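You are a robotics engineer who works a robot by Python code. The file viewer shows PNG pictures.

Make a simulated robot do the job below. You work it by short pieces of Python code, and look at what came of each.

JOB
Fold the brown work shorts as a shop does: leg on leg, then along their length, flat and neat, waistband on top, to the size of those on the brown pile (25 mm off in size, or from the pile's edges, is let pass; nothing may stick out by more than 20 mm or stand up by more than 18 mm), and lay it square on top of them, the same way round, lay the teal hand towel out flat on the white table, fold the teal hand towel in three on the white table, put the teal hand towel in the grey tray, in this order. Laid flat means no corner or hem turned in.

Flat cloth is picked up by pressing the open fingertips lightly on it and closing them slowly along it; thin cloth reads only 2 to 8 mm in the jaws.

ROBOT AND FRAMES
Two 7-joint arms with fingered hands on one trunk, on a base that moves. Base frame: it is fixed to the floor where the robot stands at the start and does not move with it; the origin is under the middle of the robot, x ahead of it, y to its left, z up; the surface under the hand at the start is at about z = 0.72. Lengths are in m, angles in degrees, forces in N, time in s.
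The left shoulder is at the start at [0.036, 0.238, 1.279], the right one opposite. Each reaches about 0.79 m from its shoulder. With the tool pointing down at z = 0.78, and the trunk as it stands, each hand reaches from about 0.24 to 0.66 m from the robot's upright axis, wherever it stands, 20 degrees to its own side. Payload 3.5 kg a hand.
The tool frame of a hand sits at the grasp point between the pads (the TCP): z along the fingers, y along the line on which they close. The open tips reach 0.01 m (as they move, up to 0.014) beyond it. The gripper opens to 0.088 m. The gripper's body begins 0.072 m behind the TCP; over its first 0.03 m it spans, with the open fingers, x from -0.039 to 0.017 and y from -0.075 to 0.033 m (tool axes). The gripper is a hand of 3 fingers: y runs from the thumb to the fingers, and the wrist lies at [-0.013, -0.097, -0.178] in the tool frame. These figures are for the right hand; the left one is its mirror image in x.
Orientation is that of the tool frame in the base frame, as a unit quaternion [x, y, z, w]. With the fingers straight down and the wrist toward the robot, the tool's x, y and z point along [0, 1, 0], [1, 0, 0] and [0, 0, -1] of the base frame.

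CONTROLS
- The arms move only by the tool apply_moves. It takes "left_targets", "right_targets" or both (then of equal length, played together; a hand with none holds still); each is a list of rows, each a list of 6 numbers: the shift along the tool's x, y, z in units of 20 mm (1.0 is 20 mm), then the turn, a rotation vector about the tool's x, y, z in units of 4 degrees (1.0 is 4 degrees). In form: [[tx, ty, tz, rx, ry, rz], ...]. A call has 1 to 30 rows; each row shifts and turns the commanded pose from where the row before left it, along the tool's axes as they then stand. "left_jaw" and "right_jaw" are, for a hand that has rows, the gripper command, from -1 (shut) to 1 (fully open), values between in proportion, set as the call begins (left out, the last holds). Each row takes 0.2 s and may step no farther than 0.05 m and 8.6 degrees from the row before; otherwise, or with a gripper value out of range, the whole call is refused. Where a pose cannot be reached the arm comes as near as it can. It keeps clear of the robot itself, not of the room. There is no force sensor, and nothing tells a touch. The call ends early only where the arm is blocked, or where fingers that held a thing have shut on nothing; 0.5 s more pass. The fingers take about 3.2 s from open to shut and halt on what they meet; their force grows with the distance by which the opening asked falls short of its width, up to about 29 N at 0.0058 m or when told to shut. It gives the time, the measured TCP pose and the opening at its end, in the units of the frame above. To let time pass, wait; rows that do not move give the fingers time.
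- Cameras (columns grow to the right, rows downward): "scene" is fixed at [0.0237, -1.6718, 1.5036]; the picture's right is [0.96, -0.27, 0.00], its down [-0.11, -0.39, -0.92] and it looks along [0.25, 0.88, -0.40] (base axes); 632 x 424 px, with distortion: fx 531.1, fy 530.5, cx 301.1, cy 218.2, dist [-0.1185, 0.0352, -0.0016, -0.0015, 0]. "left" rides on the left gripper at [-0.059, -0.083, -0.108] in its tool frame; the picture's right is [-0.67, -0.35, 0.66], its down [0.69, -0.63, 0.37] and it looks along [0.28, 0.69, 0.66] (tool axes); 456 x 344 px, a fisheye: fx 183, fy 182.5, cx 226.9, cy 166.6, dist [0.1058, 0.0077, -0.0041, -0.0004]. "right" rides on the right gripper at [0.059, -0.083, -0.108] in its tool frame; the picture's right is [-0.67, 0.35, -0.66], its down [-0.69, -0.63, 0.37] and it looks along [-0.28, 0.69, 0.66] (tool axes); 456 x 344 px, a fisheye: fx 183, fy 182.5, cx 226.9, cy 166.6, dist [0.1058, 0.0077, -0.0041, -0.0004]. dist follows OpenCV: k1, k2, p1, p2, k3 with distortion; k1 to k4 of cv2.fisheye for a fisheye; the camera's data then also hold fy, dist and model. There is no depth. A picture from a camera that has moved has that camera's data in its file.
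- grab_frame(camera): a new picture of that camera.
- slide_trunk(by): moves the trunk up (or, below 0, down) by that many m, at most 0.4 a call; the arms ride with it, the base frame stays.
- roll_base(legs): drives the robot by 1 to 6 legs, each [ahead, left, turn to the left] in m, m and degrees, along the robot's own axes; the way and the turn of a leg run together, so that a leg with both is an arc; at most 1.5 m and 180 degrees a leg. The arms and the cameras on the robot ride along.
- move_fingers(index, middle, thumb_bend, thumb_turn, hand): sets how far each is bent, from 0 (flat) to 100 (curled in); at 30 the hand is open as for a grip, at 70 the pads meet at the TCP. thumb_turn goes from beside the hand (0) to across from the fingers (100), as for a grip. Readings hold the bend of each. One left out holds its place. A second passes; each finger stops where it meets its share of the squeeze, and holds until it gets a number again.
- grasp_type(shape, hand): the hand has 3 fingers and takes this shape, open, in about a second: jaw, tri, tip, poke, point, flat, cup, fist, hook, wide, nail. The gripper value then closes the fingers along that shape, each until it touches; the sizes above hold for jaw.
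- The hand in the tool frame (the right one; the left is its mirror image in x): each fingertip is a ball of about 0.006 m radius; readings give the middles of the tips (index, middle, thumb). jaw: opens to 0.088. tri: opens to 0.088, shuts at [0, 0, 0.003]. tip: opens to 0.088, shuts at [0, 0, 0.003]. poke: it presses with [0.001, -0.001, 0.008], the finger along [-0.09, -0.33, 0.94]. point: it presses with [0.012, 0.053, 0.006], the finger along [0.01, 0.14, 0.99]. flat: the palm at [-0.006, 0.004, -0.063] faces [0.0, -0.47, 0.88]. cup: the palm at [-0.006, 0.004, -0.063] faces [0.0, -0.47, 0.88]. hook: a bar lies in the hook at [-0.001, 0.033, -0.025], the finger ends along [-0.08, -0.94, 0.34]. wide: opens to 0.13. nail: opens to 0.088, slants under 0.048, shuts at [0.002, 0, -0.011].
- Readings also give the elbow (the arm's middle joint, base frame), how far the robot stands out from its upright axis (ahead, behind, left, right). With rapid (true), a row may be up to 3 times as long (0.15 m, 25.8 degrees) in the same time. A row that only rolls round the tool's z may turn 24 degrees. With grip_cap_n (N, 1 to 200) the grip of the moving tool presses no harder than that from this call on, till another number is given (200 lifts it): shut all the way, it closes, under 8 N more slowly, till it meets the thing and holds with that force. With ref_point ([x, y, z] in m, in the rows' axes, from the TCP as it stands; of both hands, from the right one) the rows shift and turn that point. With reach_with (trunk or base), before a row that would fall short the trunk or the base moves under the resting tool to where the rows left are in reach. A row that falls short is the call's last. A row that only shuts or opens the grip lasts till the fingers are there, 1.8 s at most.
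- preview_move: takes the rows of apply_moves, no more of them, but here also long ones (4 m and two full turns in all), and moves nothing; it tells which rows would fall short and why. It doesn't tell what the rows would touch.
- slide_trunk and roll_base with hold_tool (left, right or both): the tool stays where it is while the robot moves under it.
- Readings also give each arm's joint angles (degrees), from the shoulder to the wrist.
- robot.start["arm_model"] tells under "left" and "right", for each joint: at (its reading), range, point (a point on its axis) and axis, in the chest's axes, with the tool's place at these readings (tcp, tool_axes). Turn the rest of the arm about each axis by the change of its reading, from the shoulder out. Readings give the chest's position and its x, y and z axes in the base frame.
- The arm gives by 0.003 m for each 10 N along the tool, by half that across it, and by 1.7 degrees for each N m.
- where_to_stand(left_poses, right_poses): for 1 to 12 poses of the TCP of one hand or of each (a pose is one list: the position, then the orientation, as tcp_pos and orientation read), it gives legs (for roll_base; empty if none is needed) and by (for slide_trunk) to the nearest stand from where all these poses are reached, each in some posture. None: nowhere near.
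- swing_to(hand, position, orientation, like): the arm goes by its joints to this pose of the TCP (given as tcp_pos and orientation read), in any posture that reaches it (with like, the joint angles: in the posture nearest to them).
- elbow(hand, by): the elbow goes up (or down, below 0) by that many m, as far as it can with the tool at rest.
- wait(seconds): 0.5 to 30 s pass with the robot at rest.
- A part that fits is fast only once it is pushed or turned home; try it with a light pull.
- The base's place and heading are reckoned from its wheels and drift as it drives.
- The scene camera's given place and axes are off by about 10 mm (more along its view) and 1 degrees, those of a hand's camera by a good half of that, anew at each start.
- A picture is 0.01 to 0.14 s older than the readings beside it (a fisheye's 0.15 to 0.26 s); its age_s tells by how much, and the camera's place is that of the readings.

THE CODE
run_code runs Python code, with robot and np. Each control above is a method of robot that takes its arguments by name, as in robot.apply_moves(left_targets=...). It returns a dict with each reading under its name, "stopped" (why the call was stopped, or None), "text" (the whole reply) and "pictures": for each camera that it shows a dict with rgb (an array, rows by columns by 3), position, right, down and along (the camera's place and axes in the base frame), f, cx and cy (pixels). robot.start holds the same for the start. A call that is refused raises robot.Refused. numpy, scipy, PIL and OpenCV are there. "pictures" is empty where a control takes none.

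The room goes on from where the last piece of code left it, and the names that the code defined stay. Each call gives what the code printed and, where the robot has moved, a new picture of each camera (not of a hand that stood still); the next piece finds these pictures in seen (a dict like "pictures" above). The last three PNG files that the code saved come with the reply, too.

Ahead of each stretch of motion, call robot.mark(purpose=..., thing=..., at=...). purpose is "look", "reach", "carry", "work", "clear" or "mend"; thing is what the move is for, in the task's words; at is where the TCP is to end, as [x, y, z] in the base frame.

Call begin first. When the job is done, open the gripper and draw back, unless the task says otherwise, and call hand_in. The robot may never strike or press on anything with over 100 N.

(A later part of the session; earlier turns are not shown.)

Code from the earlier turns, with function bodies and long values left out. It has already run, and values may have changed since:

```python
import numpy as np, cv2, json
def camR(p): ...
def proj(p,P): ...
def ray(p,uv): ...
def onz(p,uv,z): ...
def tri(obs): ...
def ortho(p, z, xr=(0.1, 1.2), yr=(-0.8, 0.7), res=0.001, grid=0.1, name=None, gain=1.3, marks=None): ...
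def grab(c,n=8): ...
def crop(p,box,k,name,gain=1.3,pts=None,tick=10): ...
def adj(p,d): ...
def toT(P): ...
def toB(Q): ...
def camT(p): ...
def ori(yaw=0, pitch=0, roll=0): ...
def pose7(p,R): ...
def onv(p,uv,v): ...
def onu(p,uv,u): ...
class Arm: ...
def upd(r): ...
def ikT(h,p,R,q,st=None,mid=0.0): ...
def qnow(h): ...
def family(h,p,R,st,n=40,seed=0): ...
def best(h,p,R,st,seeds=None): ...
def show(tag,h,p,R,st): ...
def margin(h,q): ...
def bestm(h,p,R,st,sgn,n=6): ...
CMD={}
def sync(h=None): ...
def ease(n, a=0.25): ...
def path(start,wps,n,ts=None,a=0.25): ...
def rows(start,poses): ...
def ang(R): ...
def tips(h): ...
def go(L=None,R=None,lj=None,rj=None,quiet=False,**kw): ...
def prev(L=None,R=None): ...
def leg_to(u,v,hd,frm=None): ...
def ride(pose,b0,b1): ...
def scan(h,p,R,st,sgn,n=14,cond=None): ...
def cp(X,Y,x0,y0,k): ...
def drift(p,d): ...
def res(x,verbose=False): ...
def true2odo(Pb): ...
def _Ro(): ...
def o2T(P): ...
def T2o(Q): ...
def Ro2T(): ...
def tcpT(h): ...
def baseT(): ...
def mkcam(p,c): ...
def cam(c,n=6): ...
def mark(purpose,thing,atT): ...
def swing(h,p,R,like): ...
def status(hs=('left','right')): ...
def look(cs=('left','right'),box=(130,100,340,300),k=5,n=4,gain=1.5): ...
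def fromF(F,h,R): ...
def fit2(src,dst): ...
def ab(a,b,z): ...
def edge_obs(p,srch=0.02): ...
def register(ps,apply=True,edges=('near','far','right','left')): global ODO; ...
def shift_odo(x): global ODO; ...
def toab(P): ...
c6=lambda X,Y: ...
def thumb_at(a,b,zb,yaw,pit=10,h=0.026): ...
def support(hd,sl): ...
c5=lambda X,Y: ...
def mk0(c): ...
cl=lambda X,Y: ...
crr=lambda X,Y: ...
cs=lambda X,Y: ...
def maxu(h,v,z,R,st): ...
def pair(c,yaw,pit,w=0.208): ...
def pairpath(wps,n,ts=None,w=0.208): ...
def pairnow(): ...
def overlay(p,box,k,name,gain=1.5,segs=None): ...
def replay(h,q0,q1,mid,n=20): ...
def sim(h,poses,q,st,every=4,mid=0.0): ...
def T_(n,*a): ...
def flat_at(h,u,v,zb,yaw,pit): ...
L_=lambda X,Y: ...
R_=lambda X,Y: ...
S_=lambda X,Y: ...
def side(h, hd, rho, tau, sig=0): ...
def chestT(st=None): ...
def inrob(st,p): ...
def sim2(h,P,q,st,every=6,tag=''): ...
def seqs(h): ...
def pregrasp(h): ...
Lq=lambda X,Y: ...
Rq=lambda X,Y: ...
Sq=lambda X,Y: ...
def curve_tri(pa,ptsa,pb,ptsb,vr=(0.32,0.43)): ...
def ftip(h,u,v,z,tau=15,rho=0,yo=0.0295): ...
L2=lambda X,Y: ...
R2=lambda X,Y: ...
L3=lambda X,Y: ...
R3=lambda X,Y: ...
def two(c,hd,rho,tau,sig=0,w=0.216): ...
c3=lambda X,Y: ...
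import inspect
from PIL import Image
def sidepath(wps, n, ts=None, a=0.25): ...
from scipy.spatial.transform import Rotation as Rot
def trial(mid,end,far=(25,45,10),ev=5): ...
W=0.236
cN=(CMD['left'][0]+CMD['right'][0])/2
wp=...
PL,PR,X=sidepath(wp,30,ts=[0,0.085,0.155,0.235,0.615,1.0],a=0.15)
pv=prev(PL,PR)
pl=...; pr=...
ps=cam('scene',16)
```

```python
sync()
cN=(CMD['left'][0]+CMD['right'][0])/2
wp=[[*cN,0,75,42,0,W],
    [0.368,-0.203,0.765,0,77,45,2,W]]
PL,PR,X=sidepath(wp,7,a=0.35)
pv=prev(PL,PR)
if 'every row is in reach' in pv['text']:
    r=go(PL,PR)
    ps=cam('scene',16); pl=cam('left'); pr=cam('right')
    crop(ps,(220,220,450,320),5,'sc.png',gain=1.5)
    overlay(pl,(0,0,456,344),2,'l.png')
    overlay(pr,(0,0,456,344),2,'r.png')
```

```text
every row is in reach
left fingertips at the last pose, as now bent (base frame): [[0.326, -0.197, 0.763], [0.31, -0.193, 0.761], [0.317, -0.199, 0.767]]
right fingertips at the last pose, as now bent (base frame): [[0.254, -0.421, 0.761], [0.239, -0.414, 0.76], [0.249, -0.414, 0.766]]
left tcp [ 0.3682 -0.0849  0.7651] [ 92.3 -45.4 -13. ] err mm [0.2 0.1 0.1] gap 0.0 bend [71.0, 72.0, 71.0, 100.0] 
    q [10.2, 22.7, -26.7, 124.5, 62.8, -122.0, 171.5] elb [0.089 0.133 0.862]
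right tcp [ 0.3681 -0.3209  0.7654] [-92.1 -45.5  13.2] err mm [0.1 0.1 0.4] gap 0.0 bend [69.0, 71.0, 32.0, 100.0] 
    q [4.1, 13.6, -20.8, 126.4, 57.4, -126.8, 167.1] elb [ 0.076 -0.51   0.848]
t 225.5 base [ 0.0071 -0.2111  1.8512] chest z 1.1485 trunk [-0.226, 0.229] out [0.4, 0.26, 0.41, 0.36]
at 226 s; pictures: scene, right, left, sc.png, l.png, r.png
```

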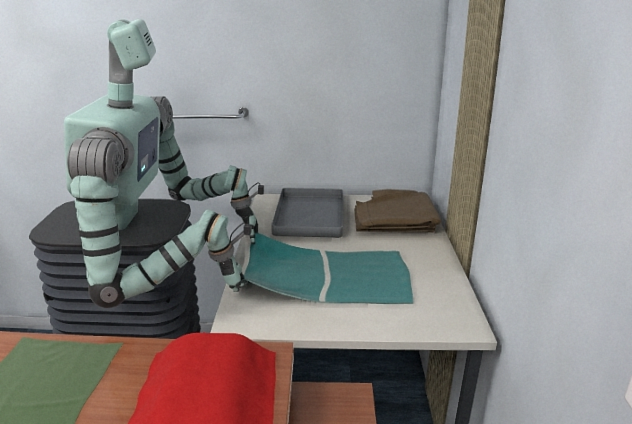

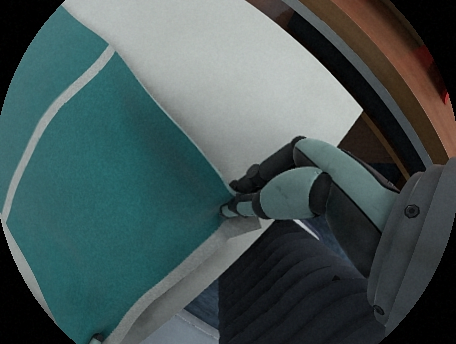

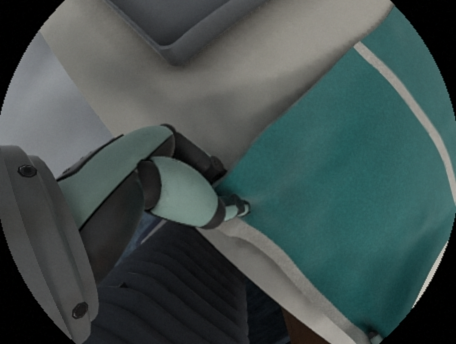

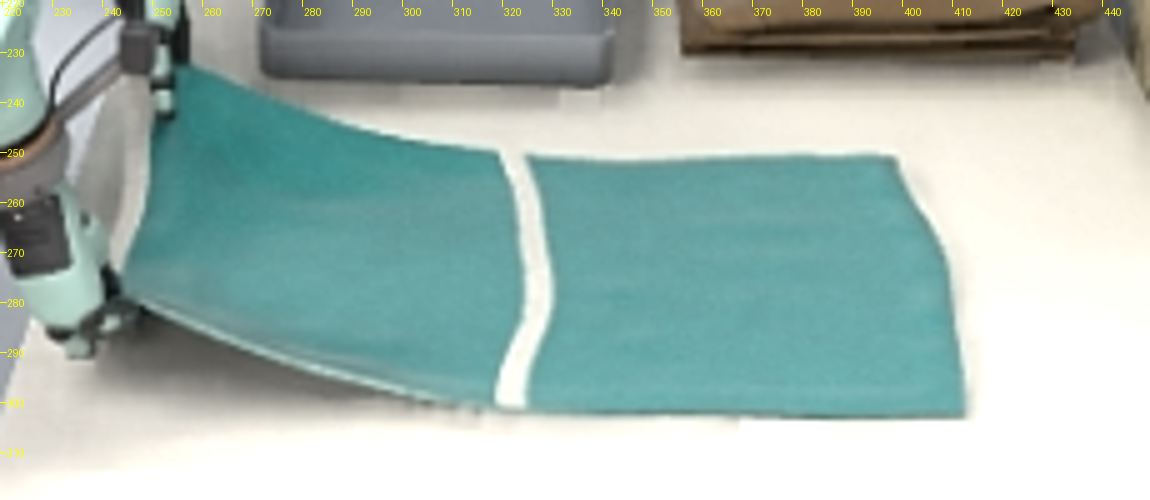

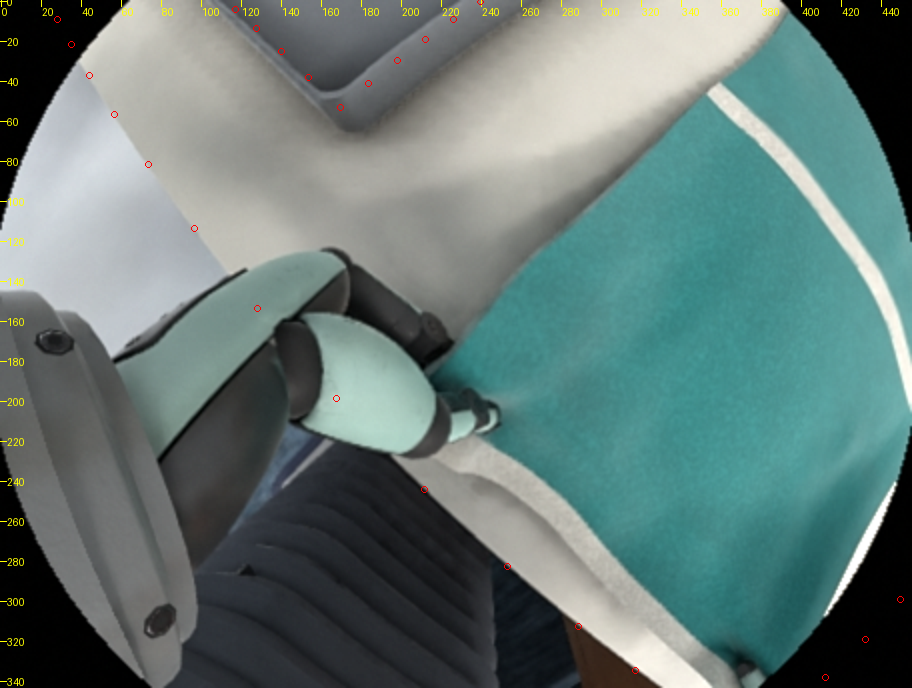

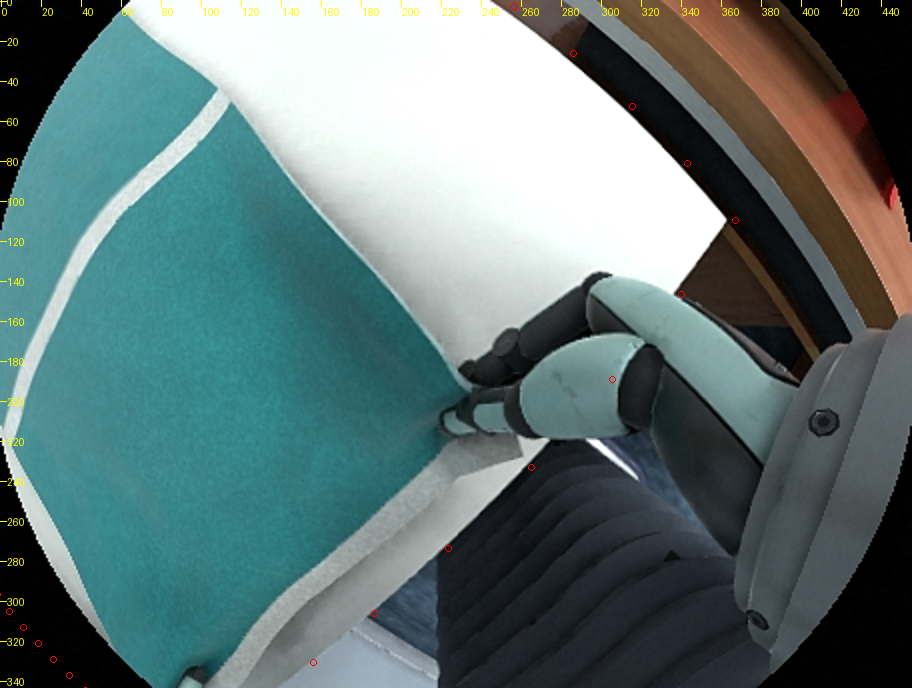

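```python
crop(pl,(200,190,400,344),5,'l.png',gain=1.6); crop(pr,(80,190,280,344),5,'r.png',gain=1.6)
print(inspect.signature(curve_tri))
for n,uv in dict(FR=(412.7,302.5),FL=(398.5,250.8),stripeR=(321.5,301),stripeL=(322,250),far1=(408.5,270)).items():
    print(n,onz(ps,uv,0.723))
```

```text
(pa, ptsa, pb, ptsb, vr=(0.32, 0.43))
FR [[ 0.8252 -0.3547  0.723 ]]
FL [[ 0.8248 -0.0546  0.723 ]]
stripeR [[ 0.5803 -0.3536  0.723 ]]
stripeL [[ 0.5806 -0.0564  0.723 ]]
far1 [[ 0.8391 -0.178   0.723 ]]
at 226 s; pictures: l.png, r.png
```

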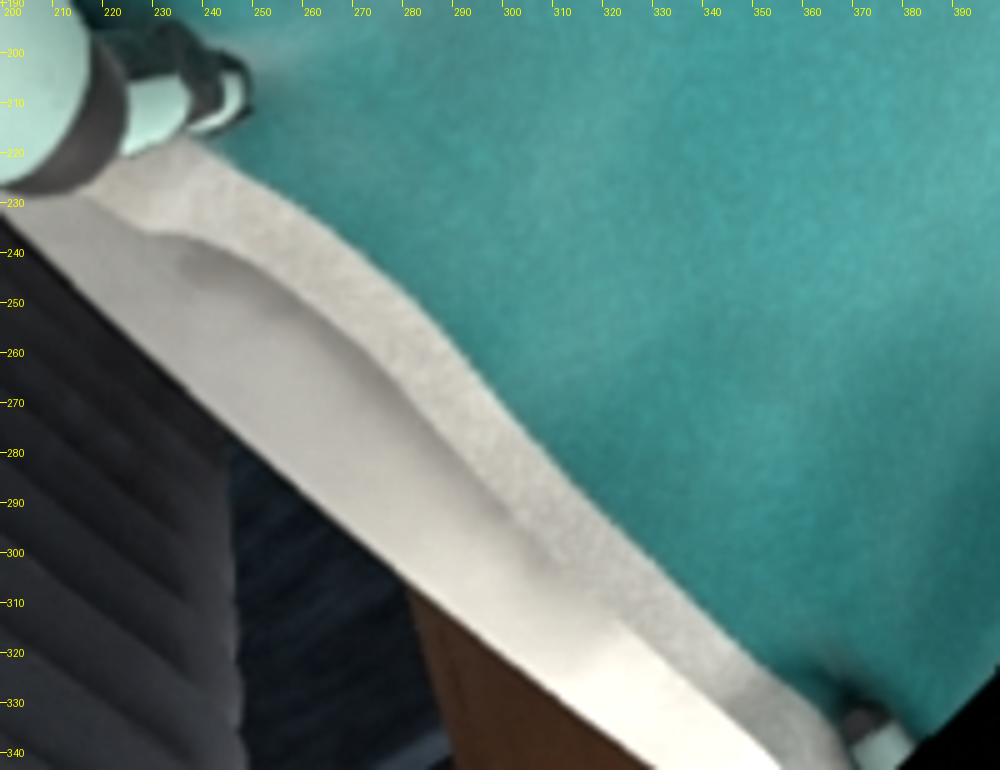

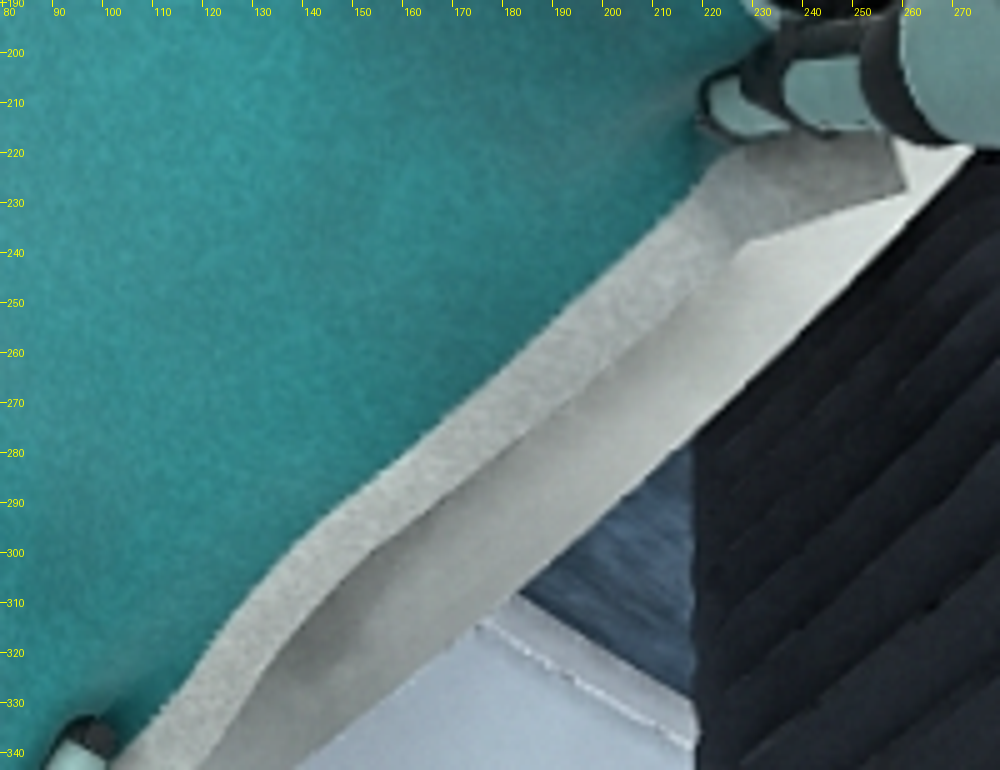

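```python
sync()
cN=(CMD['left'][0]+CMD['right'][0])/2
wp=[[*cN,0,77,45,2,W],[0.365,-0.203,0.746,0,79,45,2,W]]
PL,PR,X=sidepath(wp,4,a=0.4)
pv=prev(PL,PR)
assert 'every row is in reach' in pv['text']
r=go(PL,PR,quiet=True)
mark('clear','teal hand towel',[0.372,-0.203,0.80])
wp=[[0.365,-0.203,0.746,0,79,45,2,W],[0.365,-0.203,0.7475,0,79,45,2,W+0.002],[0.365,-0.203,0.764,0,79,46,2,W+0.06],[0.372,-0.203,0.80,0,79,52,2,W+0.115]]
PL,PR,X=sidepath(wp,12,ts=[0,0.16,0.6,1.0],a=0.12)
print(np.round(X[:,[0,2,7]],3).tolist())
pv=prev(PL,PR)
assert 'every row is in reach' in pv['text']
r=go(PL,PR,-0.4,-0.4)
ps=cam('scene',16); pl=cam('left'); pr=cam('right')
crop(ps,(220,220,450,320),5,'sc.png',gain=1.5)
overlay(pl,(0,0,456,344),2,'l.png')
overlay(pr,(0,0,456,344),2,'r.png')
```

```text
every row is in reach
left fingertips at the last pose, as now bent (base frame): [[0.323, -0.196, 0.744], [0.307, -0.192, 0.742], [0.314, -0.198, 0.748]]
right fingertips at the last pose, as now bent (base frame): [[0.251, -0.42, 0.741], [0.236, -0.413, 0.741], [0.246, -0.413, 0.747]]
[[0.365, 0.746, 0.236], [0.365, 0.747, 0.237], [0.365, 0.748, 0.241], [0.365, 0.751, 0.25], [0.365, 0.755, 0.265], [0.365, 0.759, 0.281], [0.365, 0.764, 0.295], [0.365, 0.77, 0.308], [0.367, 0.777, 0.321], [0.369, 0.787, 0.334], [0.371, 0.796, 0.346], [0.372, 0.8, 0.351]]
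every row is in reach
left fingertips at the last pose, as now bent (base frame): [[0.347, -0.143, 0.798], [0.332, -0.139, 0.796], [0.338, -0.146, 0.802]]
right fingertips at the last pose, as now bent (base frame): [[0.239, -0.477, 0.796], [0.225, -0.47, 0.795], [0.235, -0.47, 0.8]]
left tcp [ 0.3716 -0.0272  0.7998] [ 91.8 -38.4 -10.8] err mm [-0.4  0.3 -0.2] gap 0.0277 bend [58.0, 57.0, 57.0, 100.0] 
    q [8.0, 5.5, -7.7, 128.6, 74.0, -158.2, 172.1] elb [0.079 0.054 0.844]
right tcp [ 0.3715 -0.3793  0.7994] [-92.  -38.1  10.8] err mm [-0.5 -0.8 -0.6] gap 0.0265 bend [58.0, 58.0, 58.0, 100.0] 
    q [5.1, 1.8, -6.1, 131.1, 70.6, -159.8, 172.1] elb [ 0.079 -0.455  0.842]
t 230.4 base [ 0.0071 -0.2111  1.8512] chest z 1.1489 trunk [-0.226, 0.229] out [0.42, 0.26, 0.32, 0.3]
at 230 s; pictures: scene, right, left, sc.png, l.png, r.png
```

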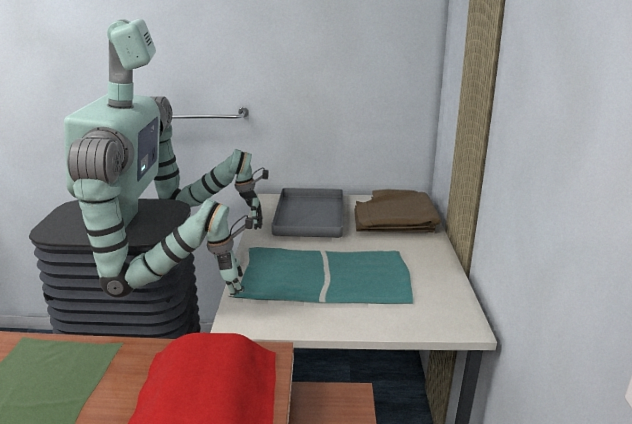

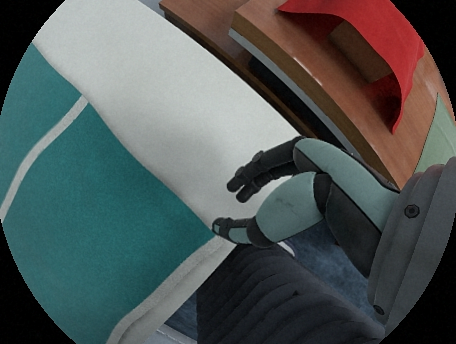

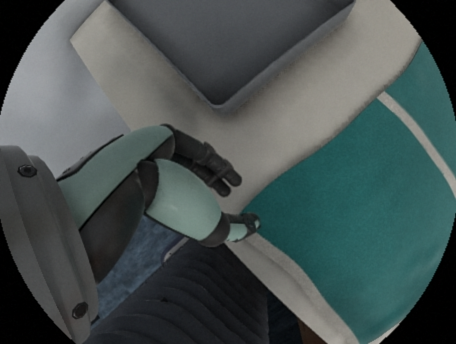

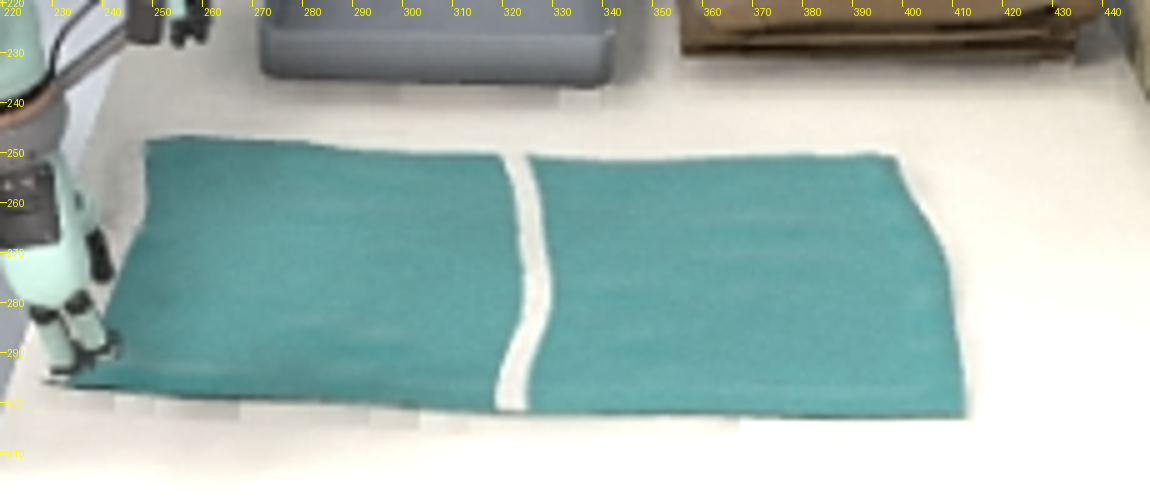

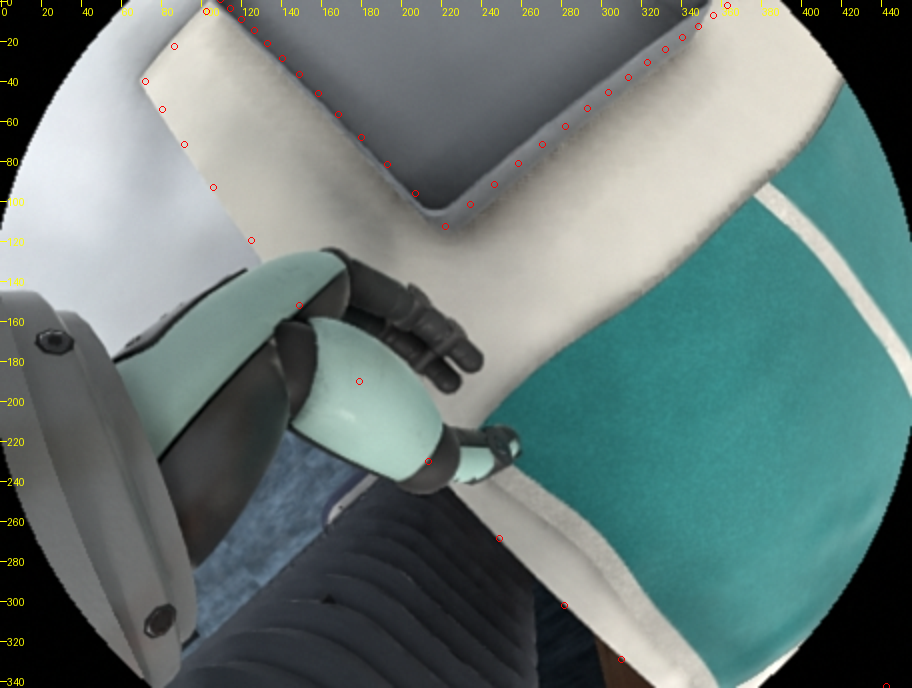

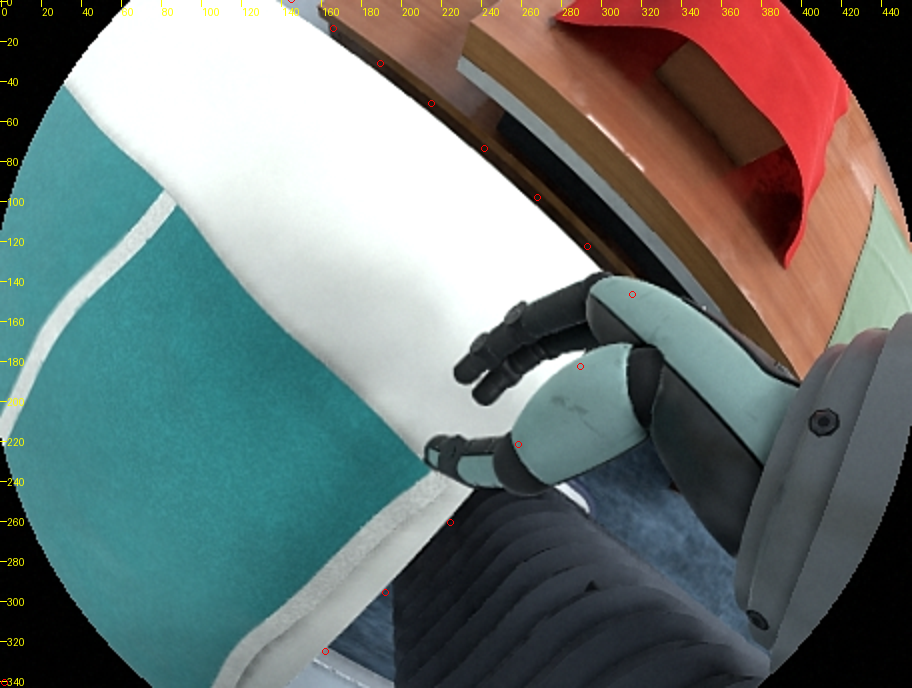

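```python
pl=cam('left',10); pr=cam('right',10)
print(register([pl,pr],apply=False))
a=ortho(ps,0.723,(0.28,0.9),(-0.42,0.02),0.0008,0.05,'o1.png',1.4)
b=ortho(pl,0.723,(0.28,0.9),(-0.42,0.02),0.0008,0.05,'o2.png',1.8)
c=ortho(pr,0.723,(0.28,0.9),(-0.42,0.02),0.0008,0.05,'o3.png',1.5)
ims=[Image.open(f'o{i}.png') for i in (1,2,3)]
Wd=sum(i.width for i in ims); im=Image.new('RGB',(Wd,ims[0].height)); x=0
for i in ims: im.paste(i,(x,0)); x+=i.width
im.save('o.png')
crop(ps,(220,235,330,315),10,'sc.png',gain=1.4,tick=5)
crop(pr,(90,170,260,344),6,'r.png',gain=1.6)
```

```text
near 22 off mm 1.3 res 0.08 2.29
right 15 off mm 6.2 res -0.07 0.13
left 5 off mm -14.5 res -2.4 0.1
corr [-1.6 -1.6] -0.56
[-0.0016 -0.0016 -0.0098]
at 230 s; pictures: o.png, sc.png, r.png
```

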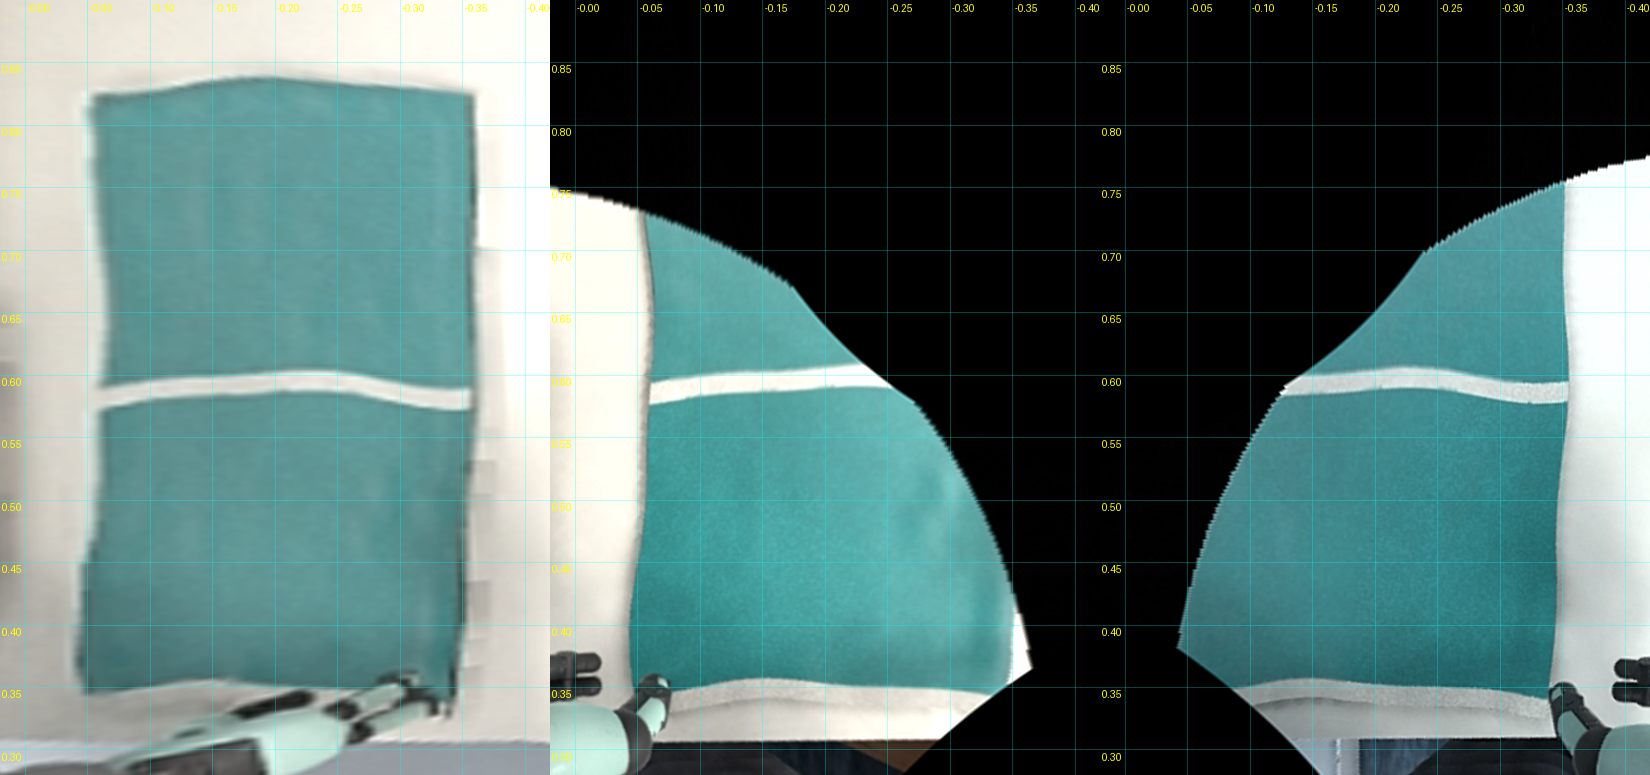

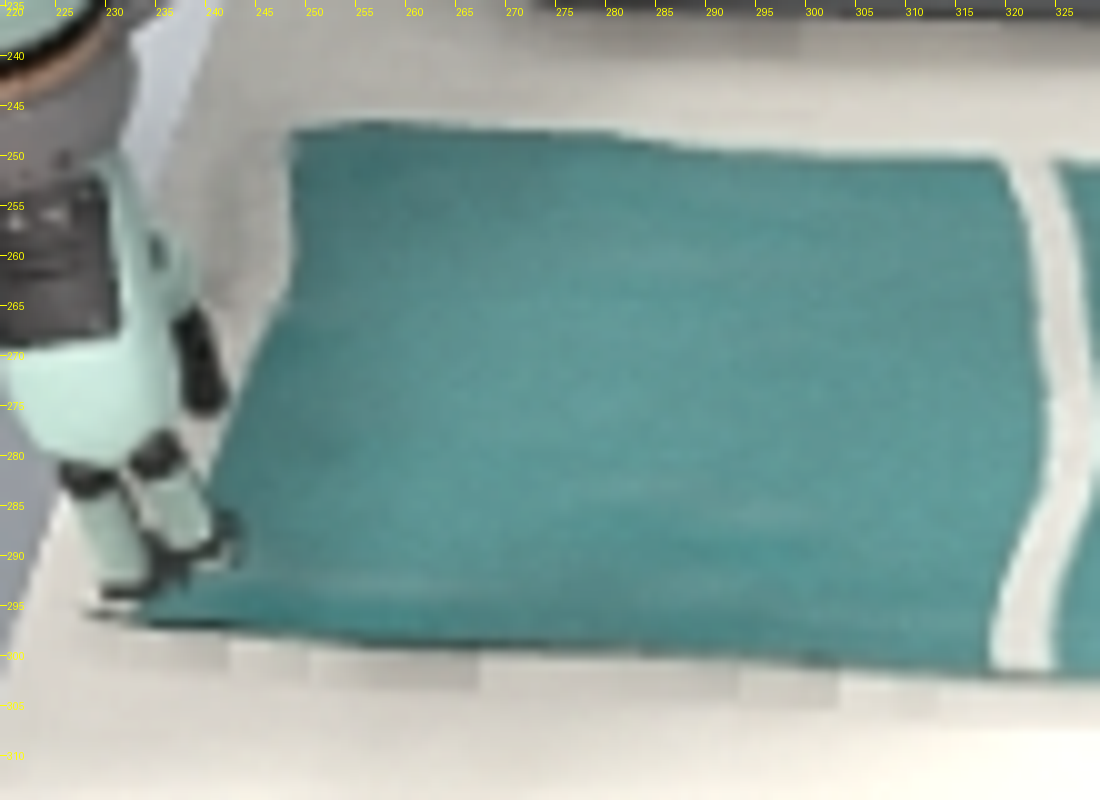

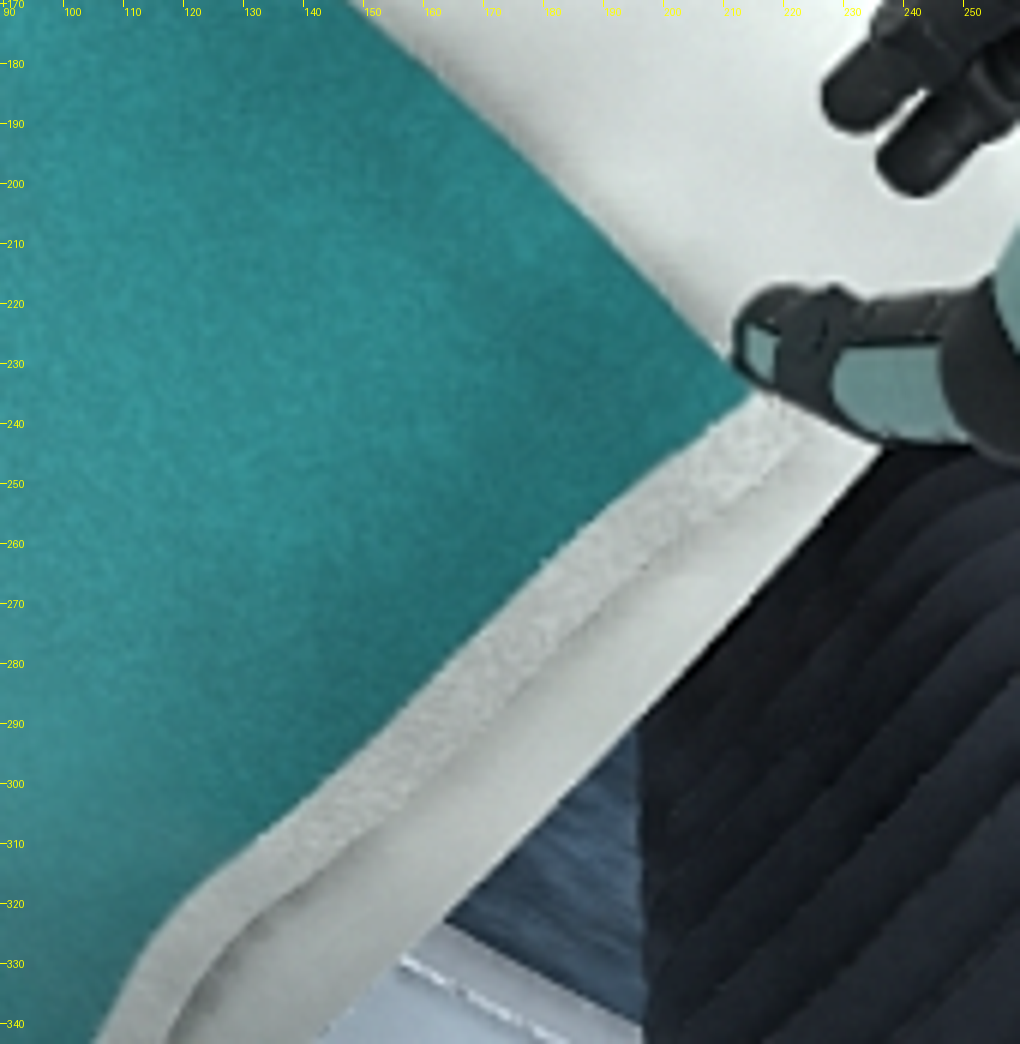

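```python
sync()
WF=0.222
l1,r1=pair([0.50,-0.205,0.86],0,8,0.27)
l2,r2=pair([0.662,-0.207,0.785],0,1,WF)
def midR(Ra,Rb,t):
    d=Rot.from_matrix(Ra.T@Rb).as_rotvec(); return Ra@Rot.from_rotvec(d*t).as_matrix()
PL=path(CMD['left'],[(l1[0],midR(CMD['left'][1],l2[1],0.55)),l2],22,ts=[0,0.5,1],a=0.3)
PR=path(CMD['right'],[(r1[0],midR(CMD['right'][1],r2[1],0.55)),r2],22,ts=[0,0.5,1],a=0.3)
for h,P in (('left',PL),('right',PR)): sim2(h,P,qnow(h),None,3,h)
pv=prev(PL,PR)
```

```text
Traceback (most recent call last):
  File "code135", line 7, in <module>
    PL=path(CMD['left'],[(l1[0],midR(CMD['left'][1],l2[1],0.55)),l2],22,ts=[0,0.5,1],a=0.3)
  File "code13", line 18, in path
    pp=PchipInterpolator(ts,P)(s); rr=Slerp(ts,Rs)(s).as_matrix()
       ~~~~~~~~~~~~~~~~~^^^^^^
ValueError: The length of `y` along `axis`=0 doesn't match the length of `x`
at 230 s; pictures: none, as the robot has not moved
```

```python
import dis
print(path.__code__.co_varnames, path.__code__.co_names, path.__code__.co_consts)
PL=path(CMD['left'],[(l1[0],midR(CMD['left'][1],l2[1],0.55)),l2],22,ts=[0.5,1],a=0.3)
PR=path(CMD['right'],[(r1[0],midR(CMD['right'][1],r2[1],0.55)),r2],22,ts=[0.5,1],a=0.3)
for h,P in (('left',PL),('right',PR)): sim2(h,P,qnow(h),None,3,h)
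pv=prev(PL,PR)
print(PL[-1],PR[-1])
```

```text
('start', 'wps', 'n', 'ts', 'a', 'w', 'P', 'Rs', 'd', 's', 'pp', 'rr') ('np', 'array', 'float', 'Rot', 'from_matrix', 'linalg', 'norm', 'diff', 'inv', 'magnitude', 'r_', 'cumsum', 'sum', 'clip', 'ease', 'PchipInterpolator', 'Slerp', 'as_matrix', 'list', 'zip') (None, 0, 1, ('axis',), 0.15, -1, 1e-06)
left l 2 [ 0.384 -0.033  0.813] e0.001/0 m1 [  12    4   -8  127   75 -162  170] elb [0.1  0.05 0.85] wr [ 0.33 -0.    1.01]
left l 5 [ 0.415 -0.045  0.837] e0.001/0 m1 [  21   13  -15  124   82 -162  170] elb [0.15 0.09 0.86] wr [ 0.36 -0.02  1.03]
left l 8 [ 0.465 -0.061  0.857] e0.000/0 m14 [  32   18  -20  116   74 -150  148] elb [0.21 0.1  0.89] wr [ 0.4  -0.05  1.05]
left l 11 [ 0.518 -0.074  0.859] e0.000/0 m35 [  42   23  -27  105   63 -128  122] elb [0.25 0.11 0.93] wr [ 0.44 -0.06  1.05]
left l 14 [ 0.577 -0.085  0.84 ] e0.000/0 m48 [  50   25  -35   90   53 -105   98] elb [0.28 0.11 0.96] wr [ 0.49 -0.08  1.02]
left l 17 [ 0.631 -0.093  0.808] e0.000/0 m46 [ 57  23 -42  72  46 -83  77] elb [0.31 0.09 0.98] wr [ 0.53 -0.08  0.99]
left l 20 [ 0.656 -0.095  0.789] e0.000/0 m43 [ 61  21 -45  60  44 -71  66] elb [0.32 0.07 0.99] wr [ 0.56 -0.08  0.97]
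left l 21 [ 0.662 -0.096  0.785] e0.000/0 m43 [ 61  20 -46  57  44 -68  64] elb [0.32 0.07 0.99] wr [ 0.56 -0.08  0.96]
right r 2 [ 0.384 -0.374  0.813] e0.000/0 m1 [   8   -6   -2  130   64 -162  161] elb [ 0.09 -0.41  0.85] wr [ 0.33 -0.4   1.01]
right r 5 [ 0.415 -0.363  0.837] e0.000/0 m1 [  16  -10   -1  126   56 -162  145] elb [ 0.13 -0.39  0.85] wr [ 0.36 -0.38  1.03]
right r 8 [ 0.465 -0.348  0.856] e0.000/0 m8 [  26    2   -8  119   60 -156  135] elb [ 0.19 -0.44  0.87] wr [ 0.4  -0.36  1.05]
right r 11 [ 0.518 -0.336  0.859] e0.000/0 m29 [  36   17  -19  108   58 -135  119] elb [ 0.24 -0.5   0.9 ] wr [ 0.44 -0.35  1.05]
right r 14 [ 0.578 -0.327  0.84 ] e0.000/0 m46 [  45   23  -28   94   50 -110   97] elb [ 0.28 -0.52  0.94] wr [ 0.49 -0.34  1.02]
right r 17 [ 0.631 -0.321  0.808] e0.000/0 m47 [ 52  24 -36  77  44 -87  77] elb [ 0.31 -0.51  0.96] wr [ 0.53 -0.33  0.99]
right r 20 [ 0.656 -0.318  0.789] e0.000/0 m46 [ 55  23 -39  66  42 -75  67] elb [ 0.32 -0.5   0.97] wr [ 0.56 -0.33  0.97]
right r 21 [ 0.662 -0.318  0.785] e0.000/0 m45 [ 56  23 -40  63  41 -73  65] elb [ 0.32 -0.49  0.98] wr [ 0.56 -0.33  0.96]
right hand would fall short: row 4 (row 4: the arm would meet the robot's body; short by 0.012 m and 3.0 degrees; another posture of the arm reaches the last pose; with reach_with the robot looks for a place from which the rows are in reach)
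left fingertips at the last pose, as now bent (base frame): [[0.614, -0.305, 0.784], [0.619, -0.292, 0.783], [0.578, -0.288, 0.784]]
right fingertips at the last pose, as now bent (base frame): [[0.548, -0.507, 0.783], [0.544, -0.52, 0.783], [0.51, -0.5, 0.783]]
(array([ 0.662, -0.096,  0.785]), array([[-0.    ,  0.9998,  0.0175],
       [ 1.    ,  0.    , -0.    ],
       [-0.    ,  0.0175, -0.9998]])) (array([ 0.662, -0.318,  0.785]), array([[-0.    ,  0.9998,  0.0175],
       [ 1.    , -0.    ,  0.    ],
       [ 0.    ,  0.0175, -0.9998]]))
at 230 s; pictures: scene
```

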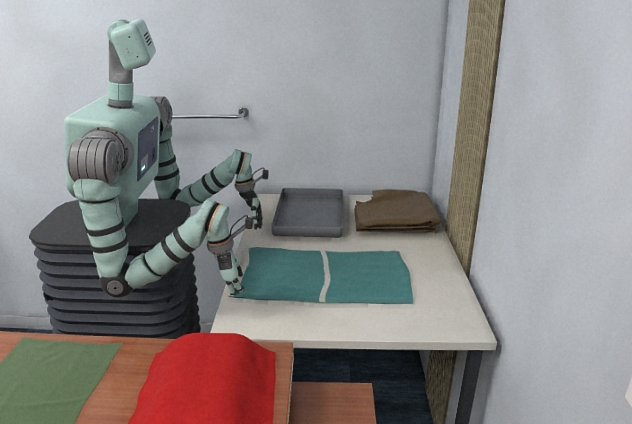

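```python
l1,r1=pair([0.47,-0.205,0.815],0,28,0.27)
lm,rm=pair([0.57,-0.207,0.81],0,12,0.235)
PL=path(CMD['left'],[(l1[0],midR(CMD['left'][1],l1[1],0.5)),(lm[0],midR(CMD['left'][1],lm[1],0.85)),l2],22,ts=[0.4,0.7,1],a=0.3)
PR=path(CMD['right'],[(r1[0],midR(CMD['right'][1],r1[1],0.5)),(rm[0],midR(CMD['right'][1],rm[1],0.85)),r2],22,ts=[0.4,0.7,1],a=0.3)
for h,P in (('left',PL),('right',PR)): sim2(h,P,qnow(h),None,3,h)
pv=prev(PL,PR)
if 'every row is in reach' in pv['text']:
    mark('reach','teal hand towel',[0.662,-0.207,0.729])
    r=go(PL,PR,0.6,0.6)
    ps=cam('scene',12); pl=cam('left',8); pr=cam('right',8)
    print(register([pl,pr],apply=False))
    def tri3(xr,yr,z=0.723,res=0.0008,name='o.png',cams=None):
        cams=cams or (ps,pl,pr)
        ims=[]
        for i,(p,g) in enumerate(zip(cams,(1.4,1.7,1.5))):
            ortho(p,z,xr,yr,res,0.05,'tmp_o.png',g); ims.append(Image.open('tmp_o.png').copy())
        im=Image.new('RGB',(sum(i.width for i in ims),ims[0].height)); x=0
        for i in ims: im.paste(i,(x,0)); x+=i.width
        import os; os.remove('tmp_o.png')
        im.save(name)
    tri3((0.28,0.9),(-0.42,0.02))
    crop(ps,(220,200,450,320),5,'sc.png',gain=1.4)
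```

```text
left l 2 [ 0.383 -0.034  0.803] e0.000/0 m4 [  11   10  -13  127   68 -152  167] elb [0.09 0.07 0.85] wr [ 0.32 -0.01  1.  ]
left l 5 [ 0.413 -0.05   0.81 ] e0.000/0 m14 [  18   18  -24  124   58 -141  157] elb [0.13 0.11 0.86] wr [ 0.33 -0.04  1.  ]
left l 8 [ 0.463 -0.068  0.815] e0.000/0 m25 [  30   28  -39  118   45 -124  143] elb [0.19 0.14 0.9 ] wr [ 0.35 -0.08  0.99]
left l 11 [ 0.523 -0.082  0.813] e0.000/0 m37 [  43   33  -48  106   41 -104  122] elb [0.25 0.15 0.94] wr [ 0.4  -0.08  0.98]
left l 14 [ 0.587 -0.091  0.808] e0.000/0 m53 [ 55  33 -55  90  42 -85 100] elb [0.29 0.14 0.98] wr [ 0.47 -0.08  0.97]
left l 17 [ 0.636 -0.095  0.795] e0.000/0 m51 [ 62  29 -58  71  47 -72  82] elb [0.32 0.11 1.01] wr [ 0.53 -0.08  0.97]
left l 20 [ 0.657 -0.096  0.787] e0.000/0 m48 [ 66  25 -59  60  50 -65  72] elb [0.33 0.09 1.02] wr [ 0.56 -0.08  0.96]
left l 21 [ 0.662 -0.096  0.785] e0.000/0 m47 [ 67  24 -59  58  51 -64  70] elb [0.33 0.08 1.02] wr [ 0.56 -0.08  0.96]
right r 2 [ 0.383 -0.373  0.803] e0.000/0 m4 [   8    7  -11  130   66 -154  168] elb [ 0.09 -0.48  0.84] wr [ 0.32 -0.4   1.  ]
right r 5 [ 0.413 -0.358  0.81 ] e0.000/0 m12 [  15   16  -22  127   57 -144  160] elb [ 0.13 -0.52  0.86] wr [ 0.33 -0.36  1.  ]
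right r 8 [ 0.463 -0.342  0.815] e0.000/0 m23 [  27   28  -37  120   45 -127  146] elb [ 0.2  -0.56  0.89] wr [ 0.35 -0.33  0.99]
right r 11 [ 0.523 -0.33   0.813] e0.000/0 m34 [  41   35  -47  109   42 -107  126] elb [ 0.26 -0.57  0.94] wr [ 0.4  -0.33  0.98]
right r 14 [ 0.587 -0.323  0.808] e0.000/0 m50 [ 52  37 -54  94  42 -87 103] elb [ 0.3  -0.56  0.98] wr [ 0.47 -0.33  0.97]
right r 17 [ 0.636 -0.319  0.795] e0.000/0 m56 [ 60  33 -57  76  47 -75  86] elb [ 0.33 -0.53  1.  ] wr [ 0.53 -0.33  0.97]
right r 20 [ 0.657 -0.318  0.787] e0.000/0 m53 [ 63  30 -58  66  49 -68  76] elb [ 0.34 -0.51  1.01] wr [ 0.56 -0.33  0.96]
right r 21 [ 0.662 -0.318  0.785] e0.000/0 m52 [ 64  29 -58  64  50 -67  74] elb [ 0.34 -0.51  1.01] wr [ 0.56 -0.33  0.96]
every row is in reach
left fingertips at the last pose, as now bent (base frame): [[0.613, -0.305, 0.783], [0.619, -0.292, 0.782], [0.578, -0.288, 0.783]]
right fingertips at the last pose, as now bent (base frame): [[0.548, -0.507, 0.783], [0.544, -0.52, 0.783], [0.509, -0.5, 0.783]]
left tcp [ 0.6628 -0.0954  0.786 ] [0.5 1.3 0. ] err mm [0.8 0.6 1. ] gap 0.0701 bend [38.0, 38.0, 38.0, 98.0] 
    q [64.1, 24.3, -54.6, 60.9, 47.9, -67.3, 70.0] elb [0.328 0.084 1.007]
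right tcp [ 0.6629 -0.3177  0.7859] [-0.3  1.1  0.2] err mm [0.9 0.3 0.9] gap 0.0709 bend [38.0, 38.0, 37.0, 99.0] 
    q [60.7, 28.2, -51.8, 66.3, 47.2, -70.7, 73.0] elb [ 0.338 -0.51   1.   ]
t 235.2 base [ 0.0071 -0.2111  1.8512] chest z 1.1485 trunk [-0.226, 0.229] out [0.72, 0.26, 0.36, 0.39]
far 38 off mm -5.5 res 0.01 0.33
right 11 off mm 9.6 res 0.02 0.32
corr [-5.  -1.1] -0.73
[-0.005  -0.0011 -0.0127]
at 235 s; pictures: scene, right, left, o.png, sc.png
```

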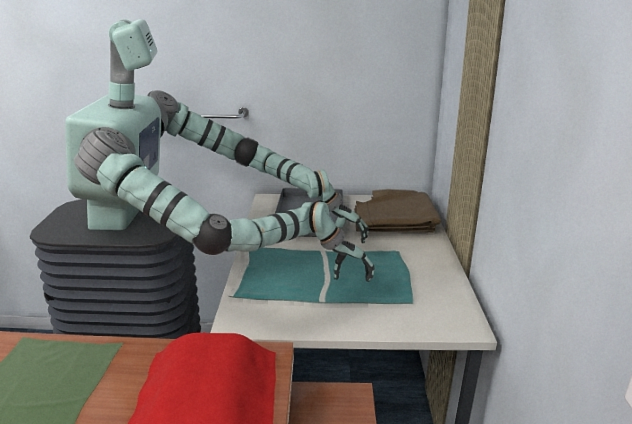

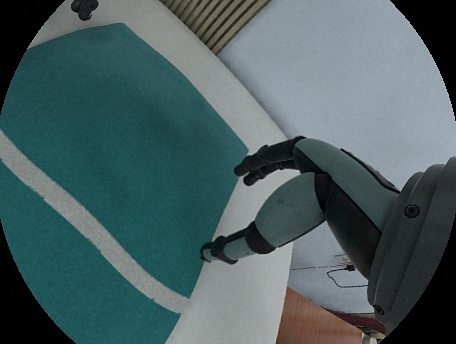

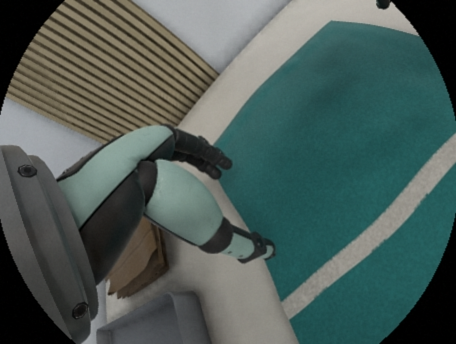

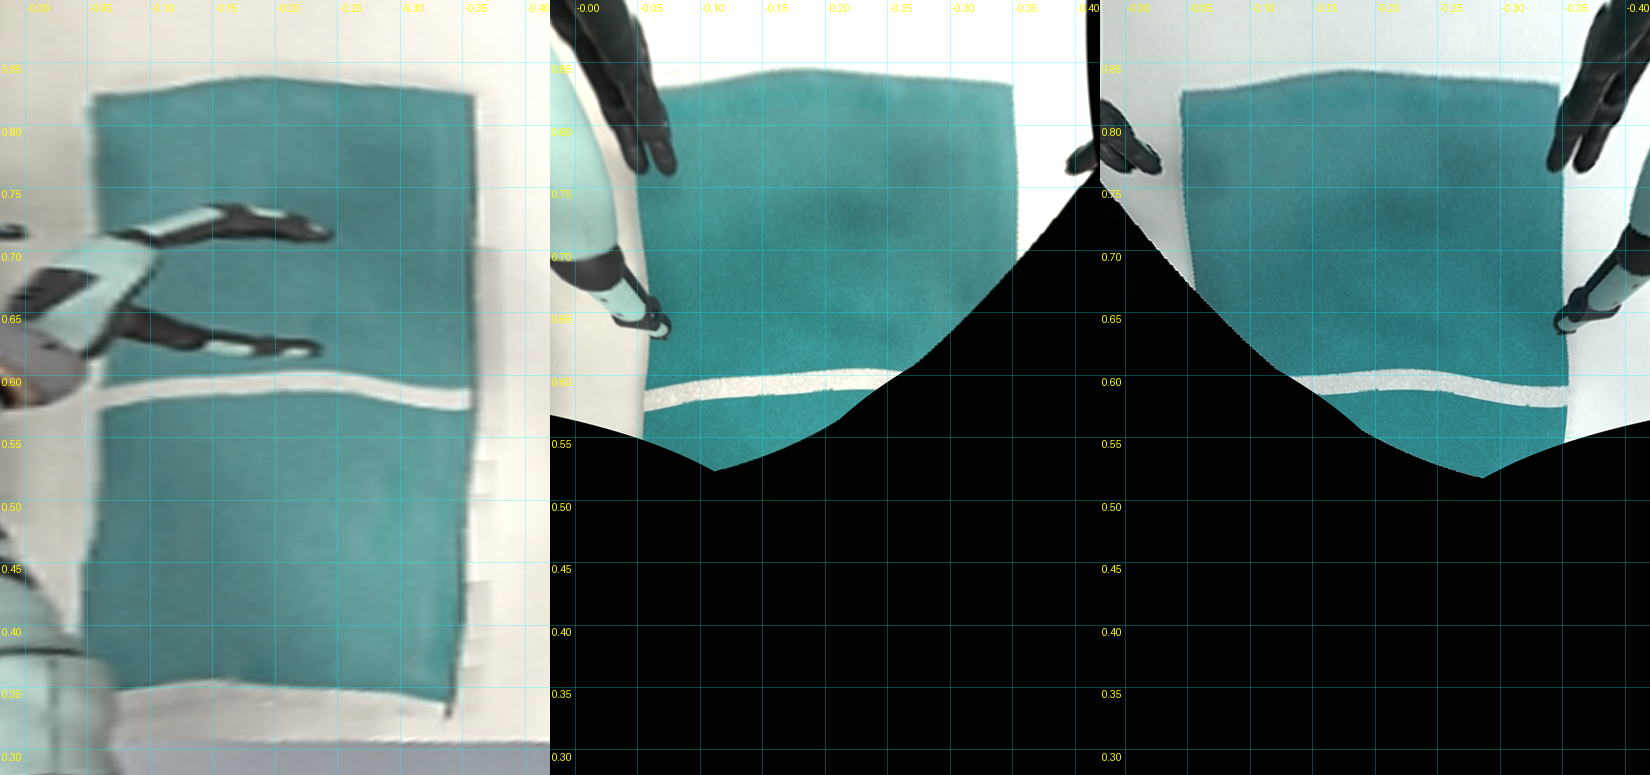

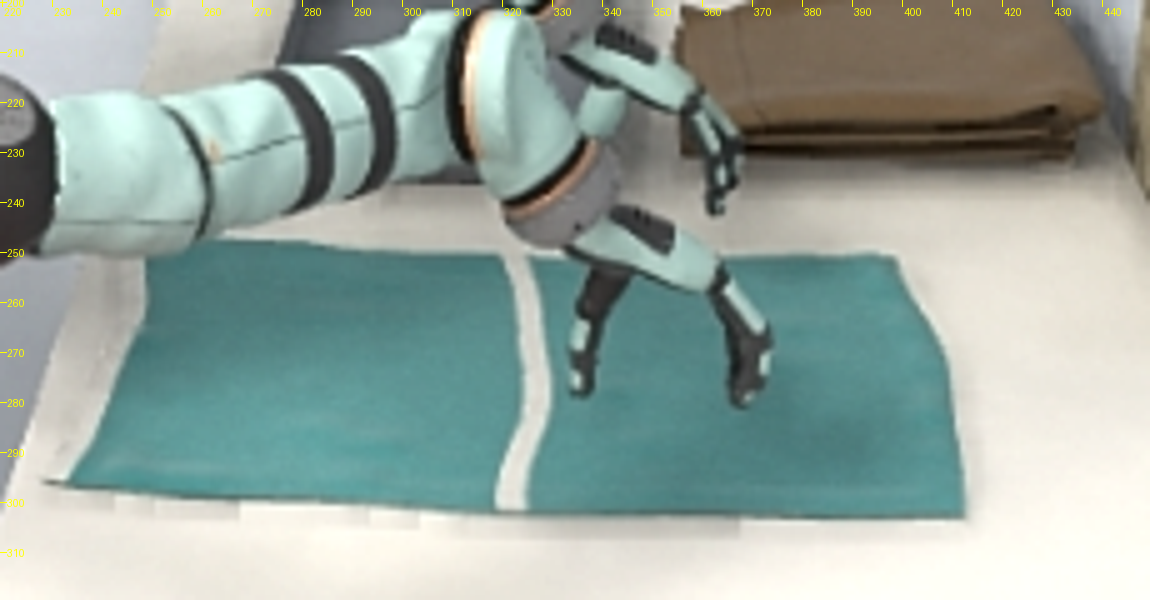

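```python
shift_odo([-0.003,-0.0013,np.radians(-0.6)]); sync()
for h in ('left','right'): print(h,CMD[h][0],np.round(np.array(tips(h))-tcpT(h)[0],4).tolist())
l3,r3=pair([0.662,-0.211,0.7295],0,1,WF)
PL=path(CMD['left'],[l3],8,a=0.4); PR=path(CMD['right'],[r3],8,a=0.4)
pv=prev(PL,PR)
if 'every row is in reach' in pv['text']:
    r=go(PL,PR)
    for h in ('left','right'): print(h,np.round(np.array(tips(h)),4).tolist())
    look(box=(150,120,330,300),k=5)
```

```text
left [ 0.661  -0.1036  0.786 ] [[0.0406, -0.0045, -0.0016], [0.0414, 0.0089, -0.0018], [-0.0426, 0.0004, -0.0038]]
right [ 0.6587 -0.3258  0.7859] [[0.0417, 0.0046, -0.0022], [0.041, -0.0096, -0.0039], [-0.0426, 0.0005, -0.0043]]
every row is in reach
left fingertips at the last pose, as now bent (base frame): [[0.636, -0.309, 0.727], [0.641, -0.295, 0.727], [0.559, -0.279, 0.726]]
right fingertips at the last pose, as now bent (base frame): [[0.573, -0.51, 0.727], [0.569, -0.524, 0.726], [0.492, -0.491, 0.726]]
left tcp [ 0.6616 -0.1008  0.7325] [-0.1  0.7  0. ] err mm [-0.4 -0.8  3. ] gap 0.0704 bend [38.0, 38.0, 38.0, 99.0] 
    q [63.1, 18.9, -56.4, 47.8, 43.8, -56.0, 64.6] elb [0.324 0.053 0.994]
right tcp [ 0.6616 -0.3218  0.7321] [0.1 1.  0.2] err mm [-0.4  0.2  2.6] gap 0.0708 bend [38.0, 38.0, 38.0, 99.0] 
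    q [60.0, 22.5, -54.2, 53.3, 42.0, -58.5, 67.5] elb [ 0.328 -0.488  0.986]
t 237.3 base [ 0.0041 -0.2124  1.2512] chest z 1.1488 trunk [-0.226, 0.229] out [0.72, 0.26, 0.33, 0.36]
left [[0.7022, -0.1053, 0.7305], [0.7039, -0.092, 0.7299], [0.6196, -0.0998, 0.7295]]
right [[0.7032, -0.3165, 0.7299], [0.7028, -0.3301, 0.7296], [0.6195, -0.3224, 0.7279]]
at 237 s; pictures: scene, right, left, left.png, right.png
```

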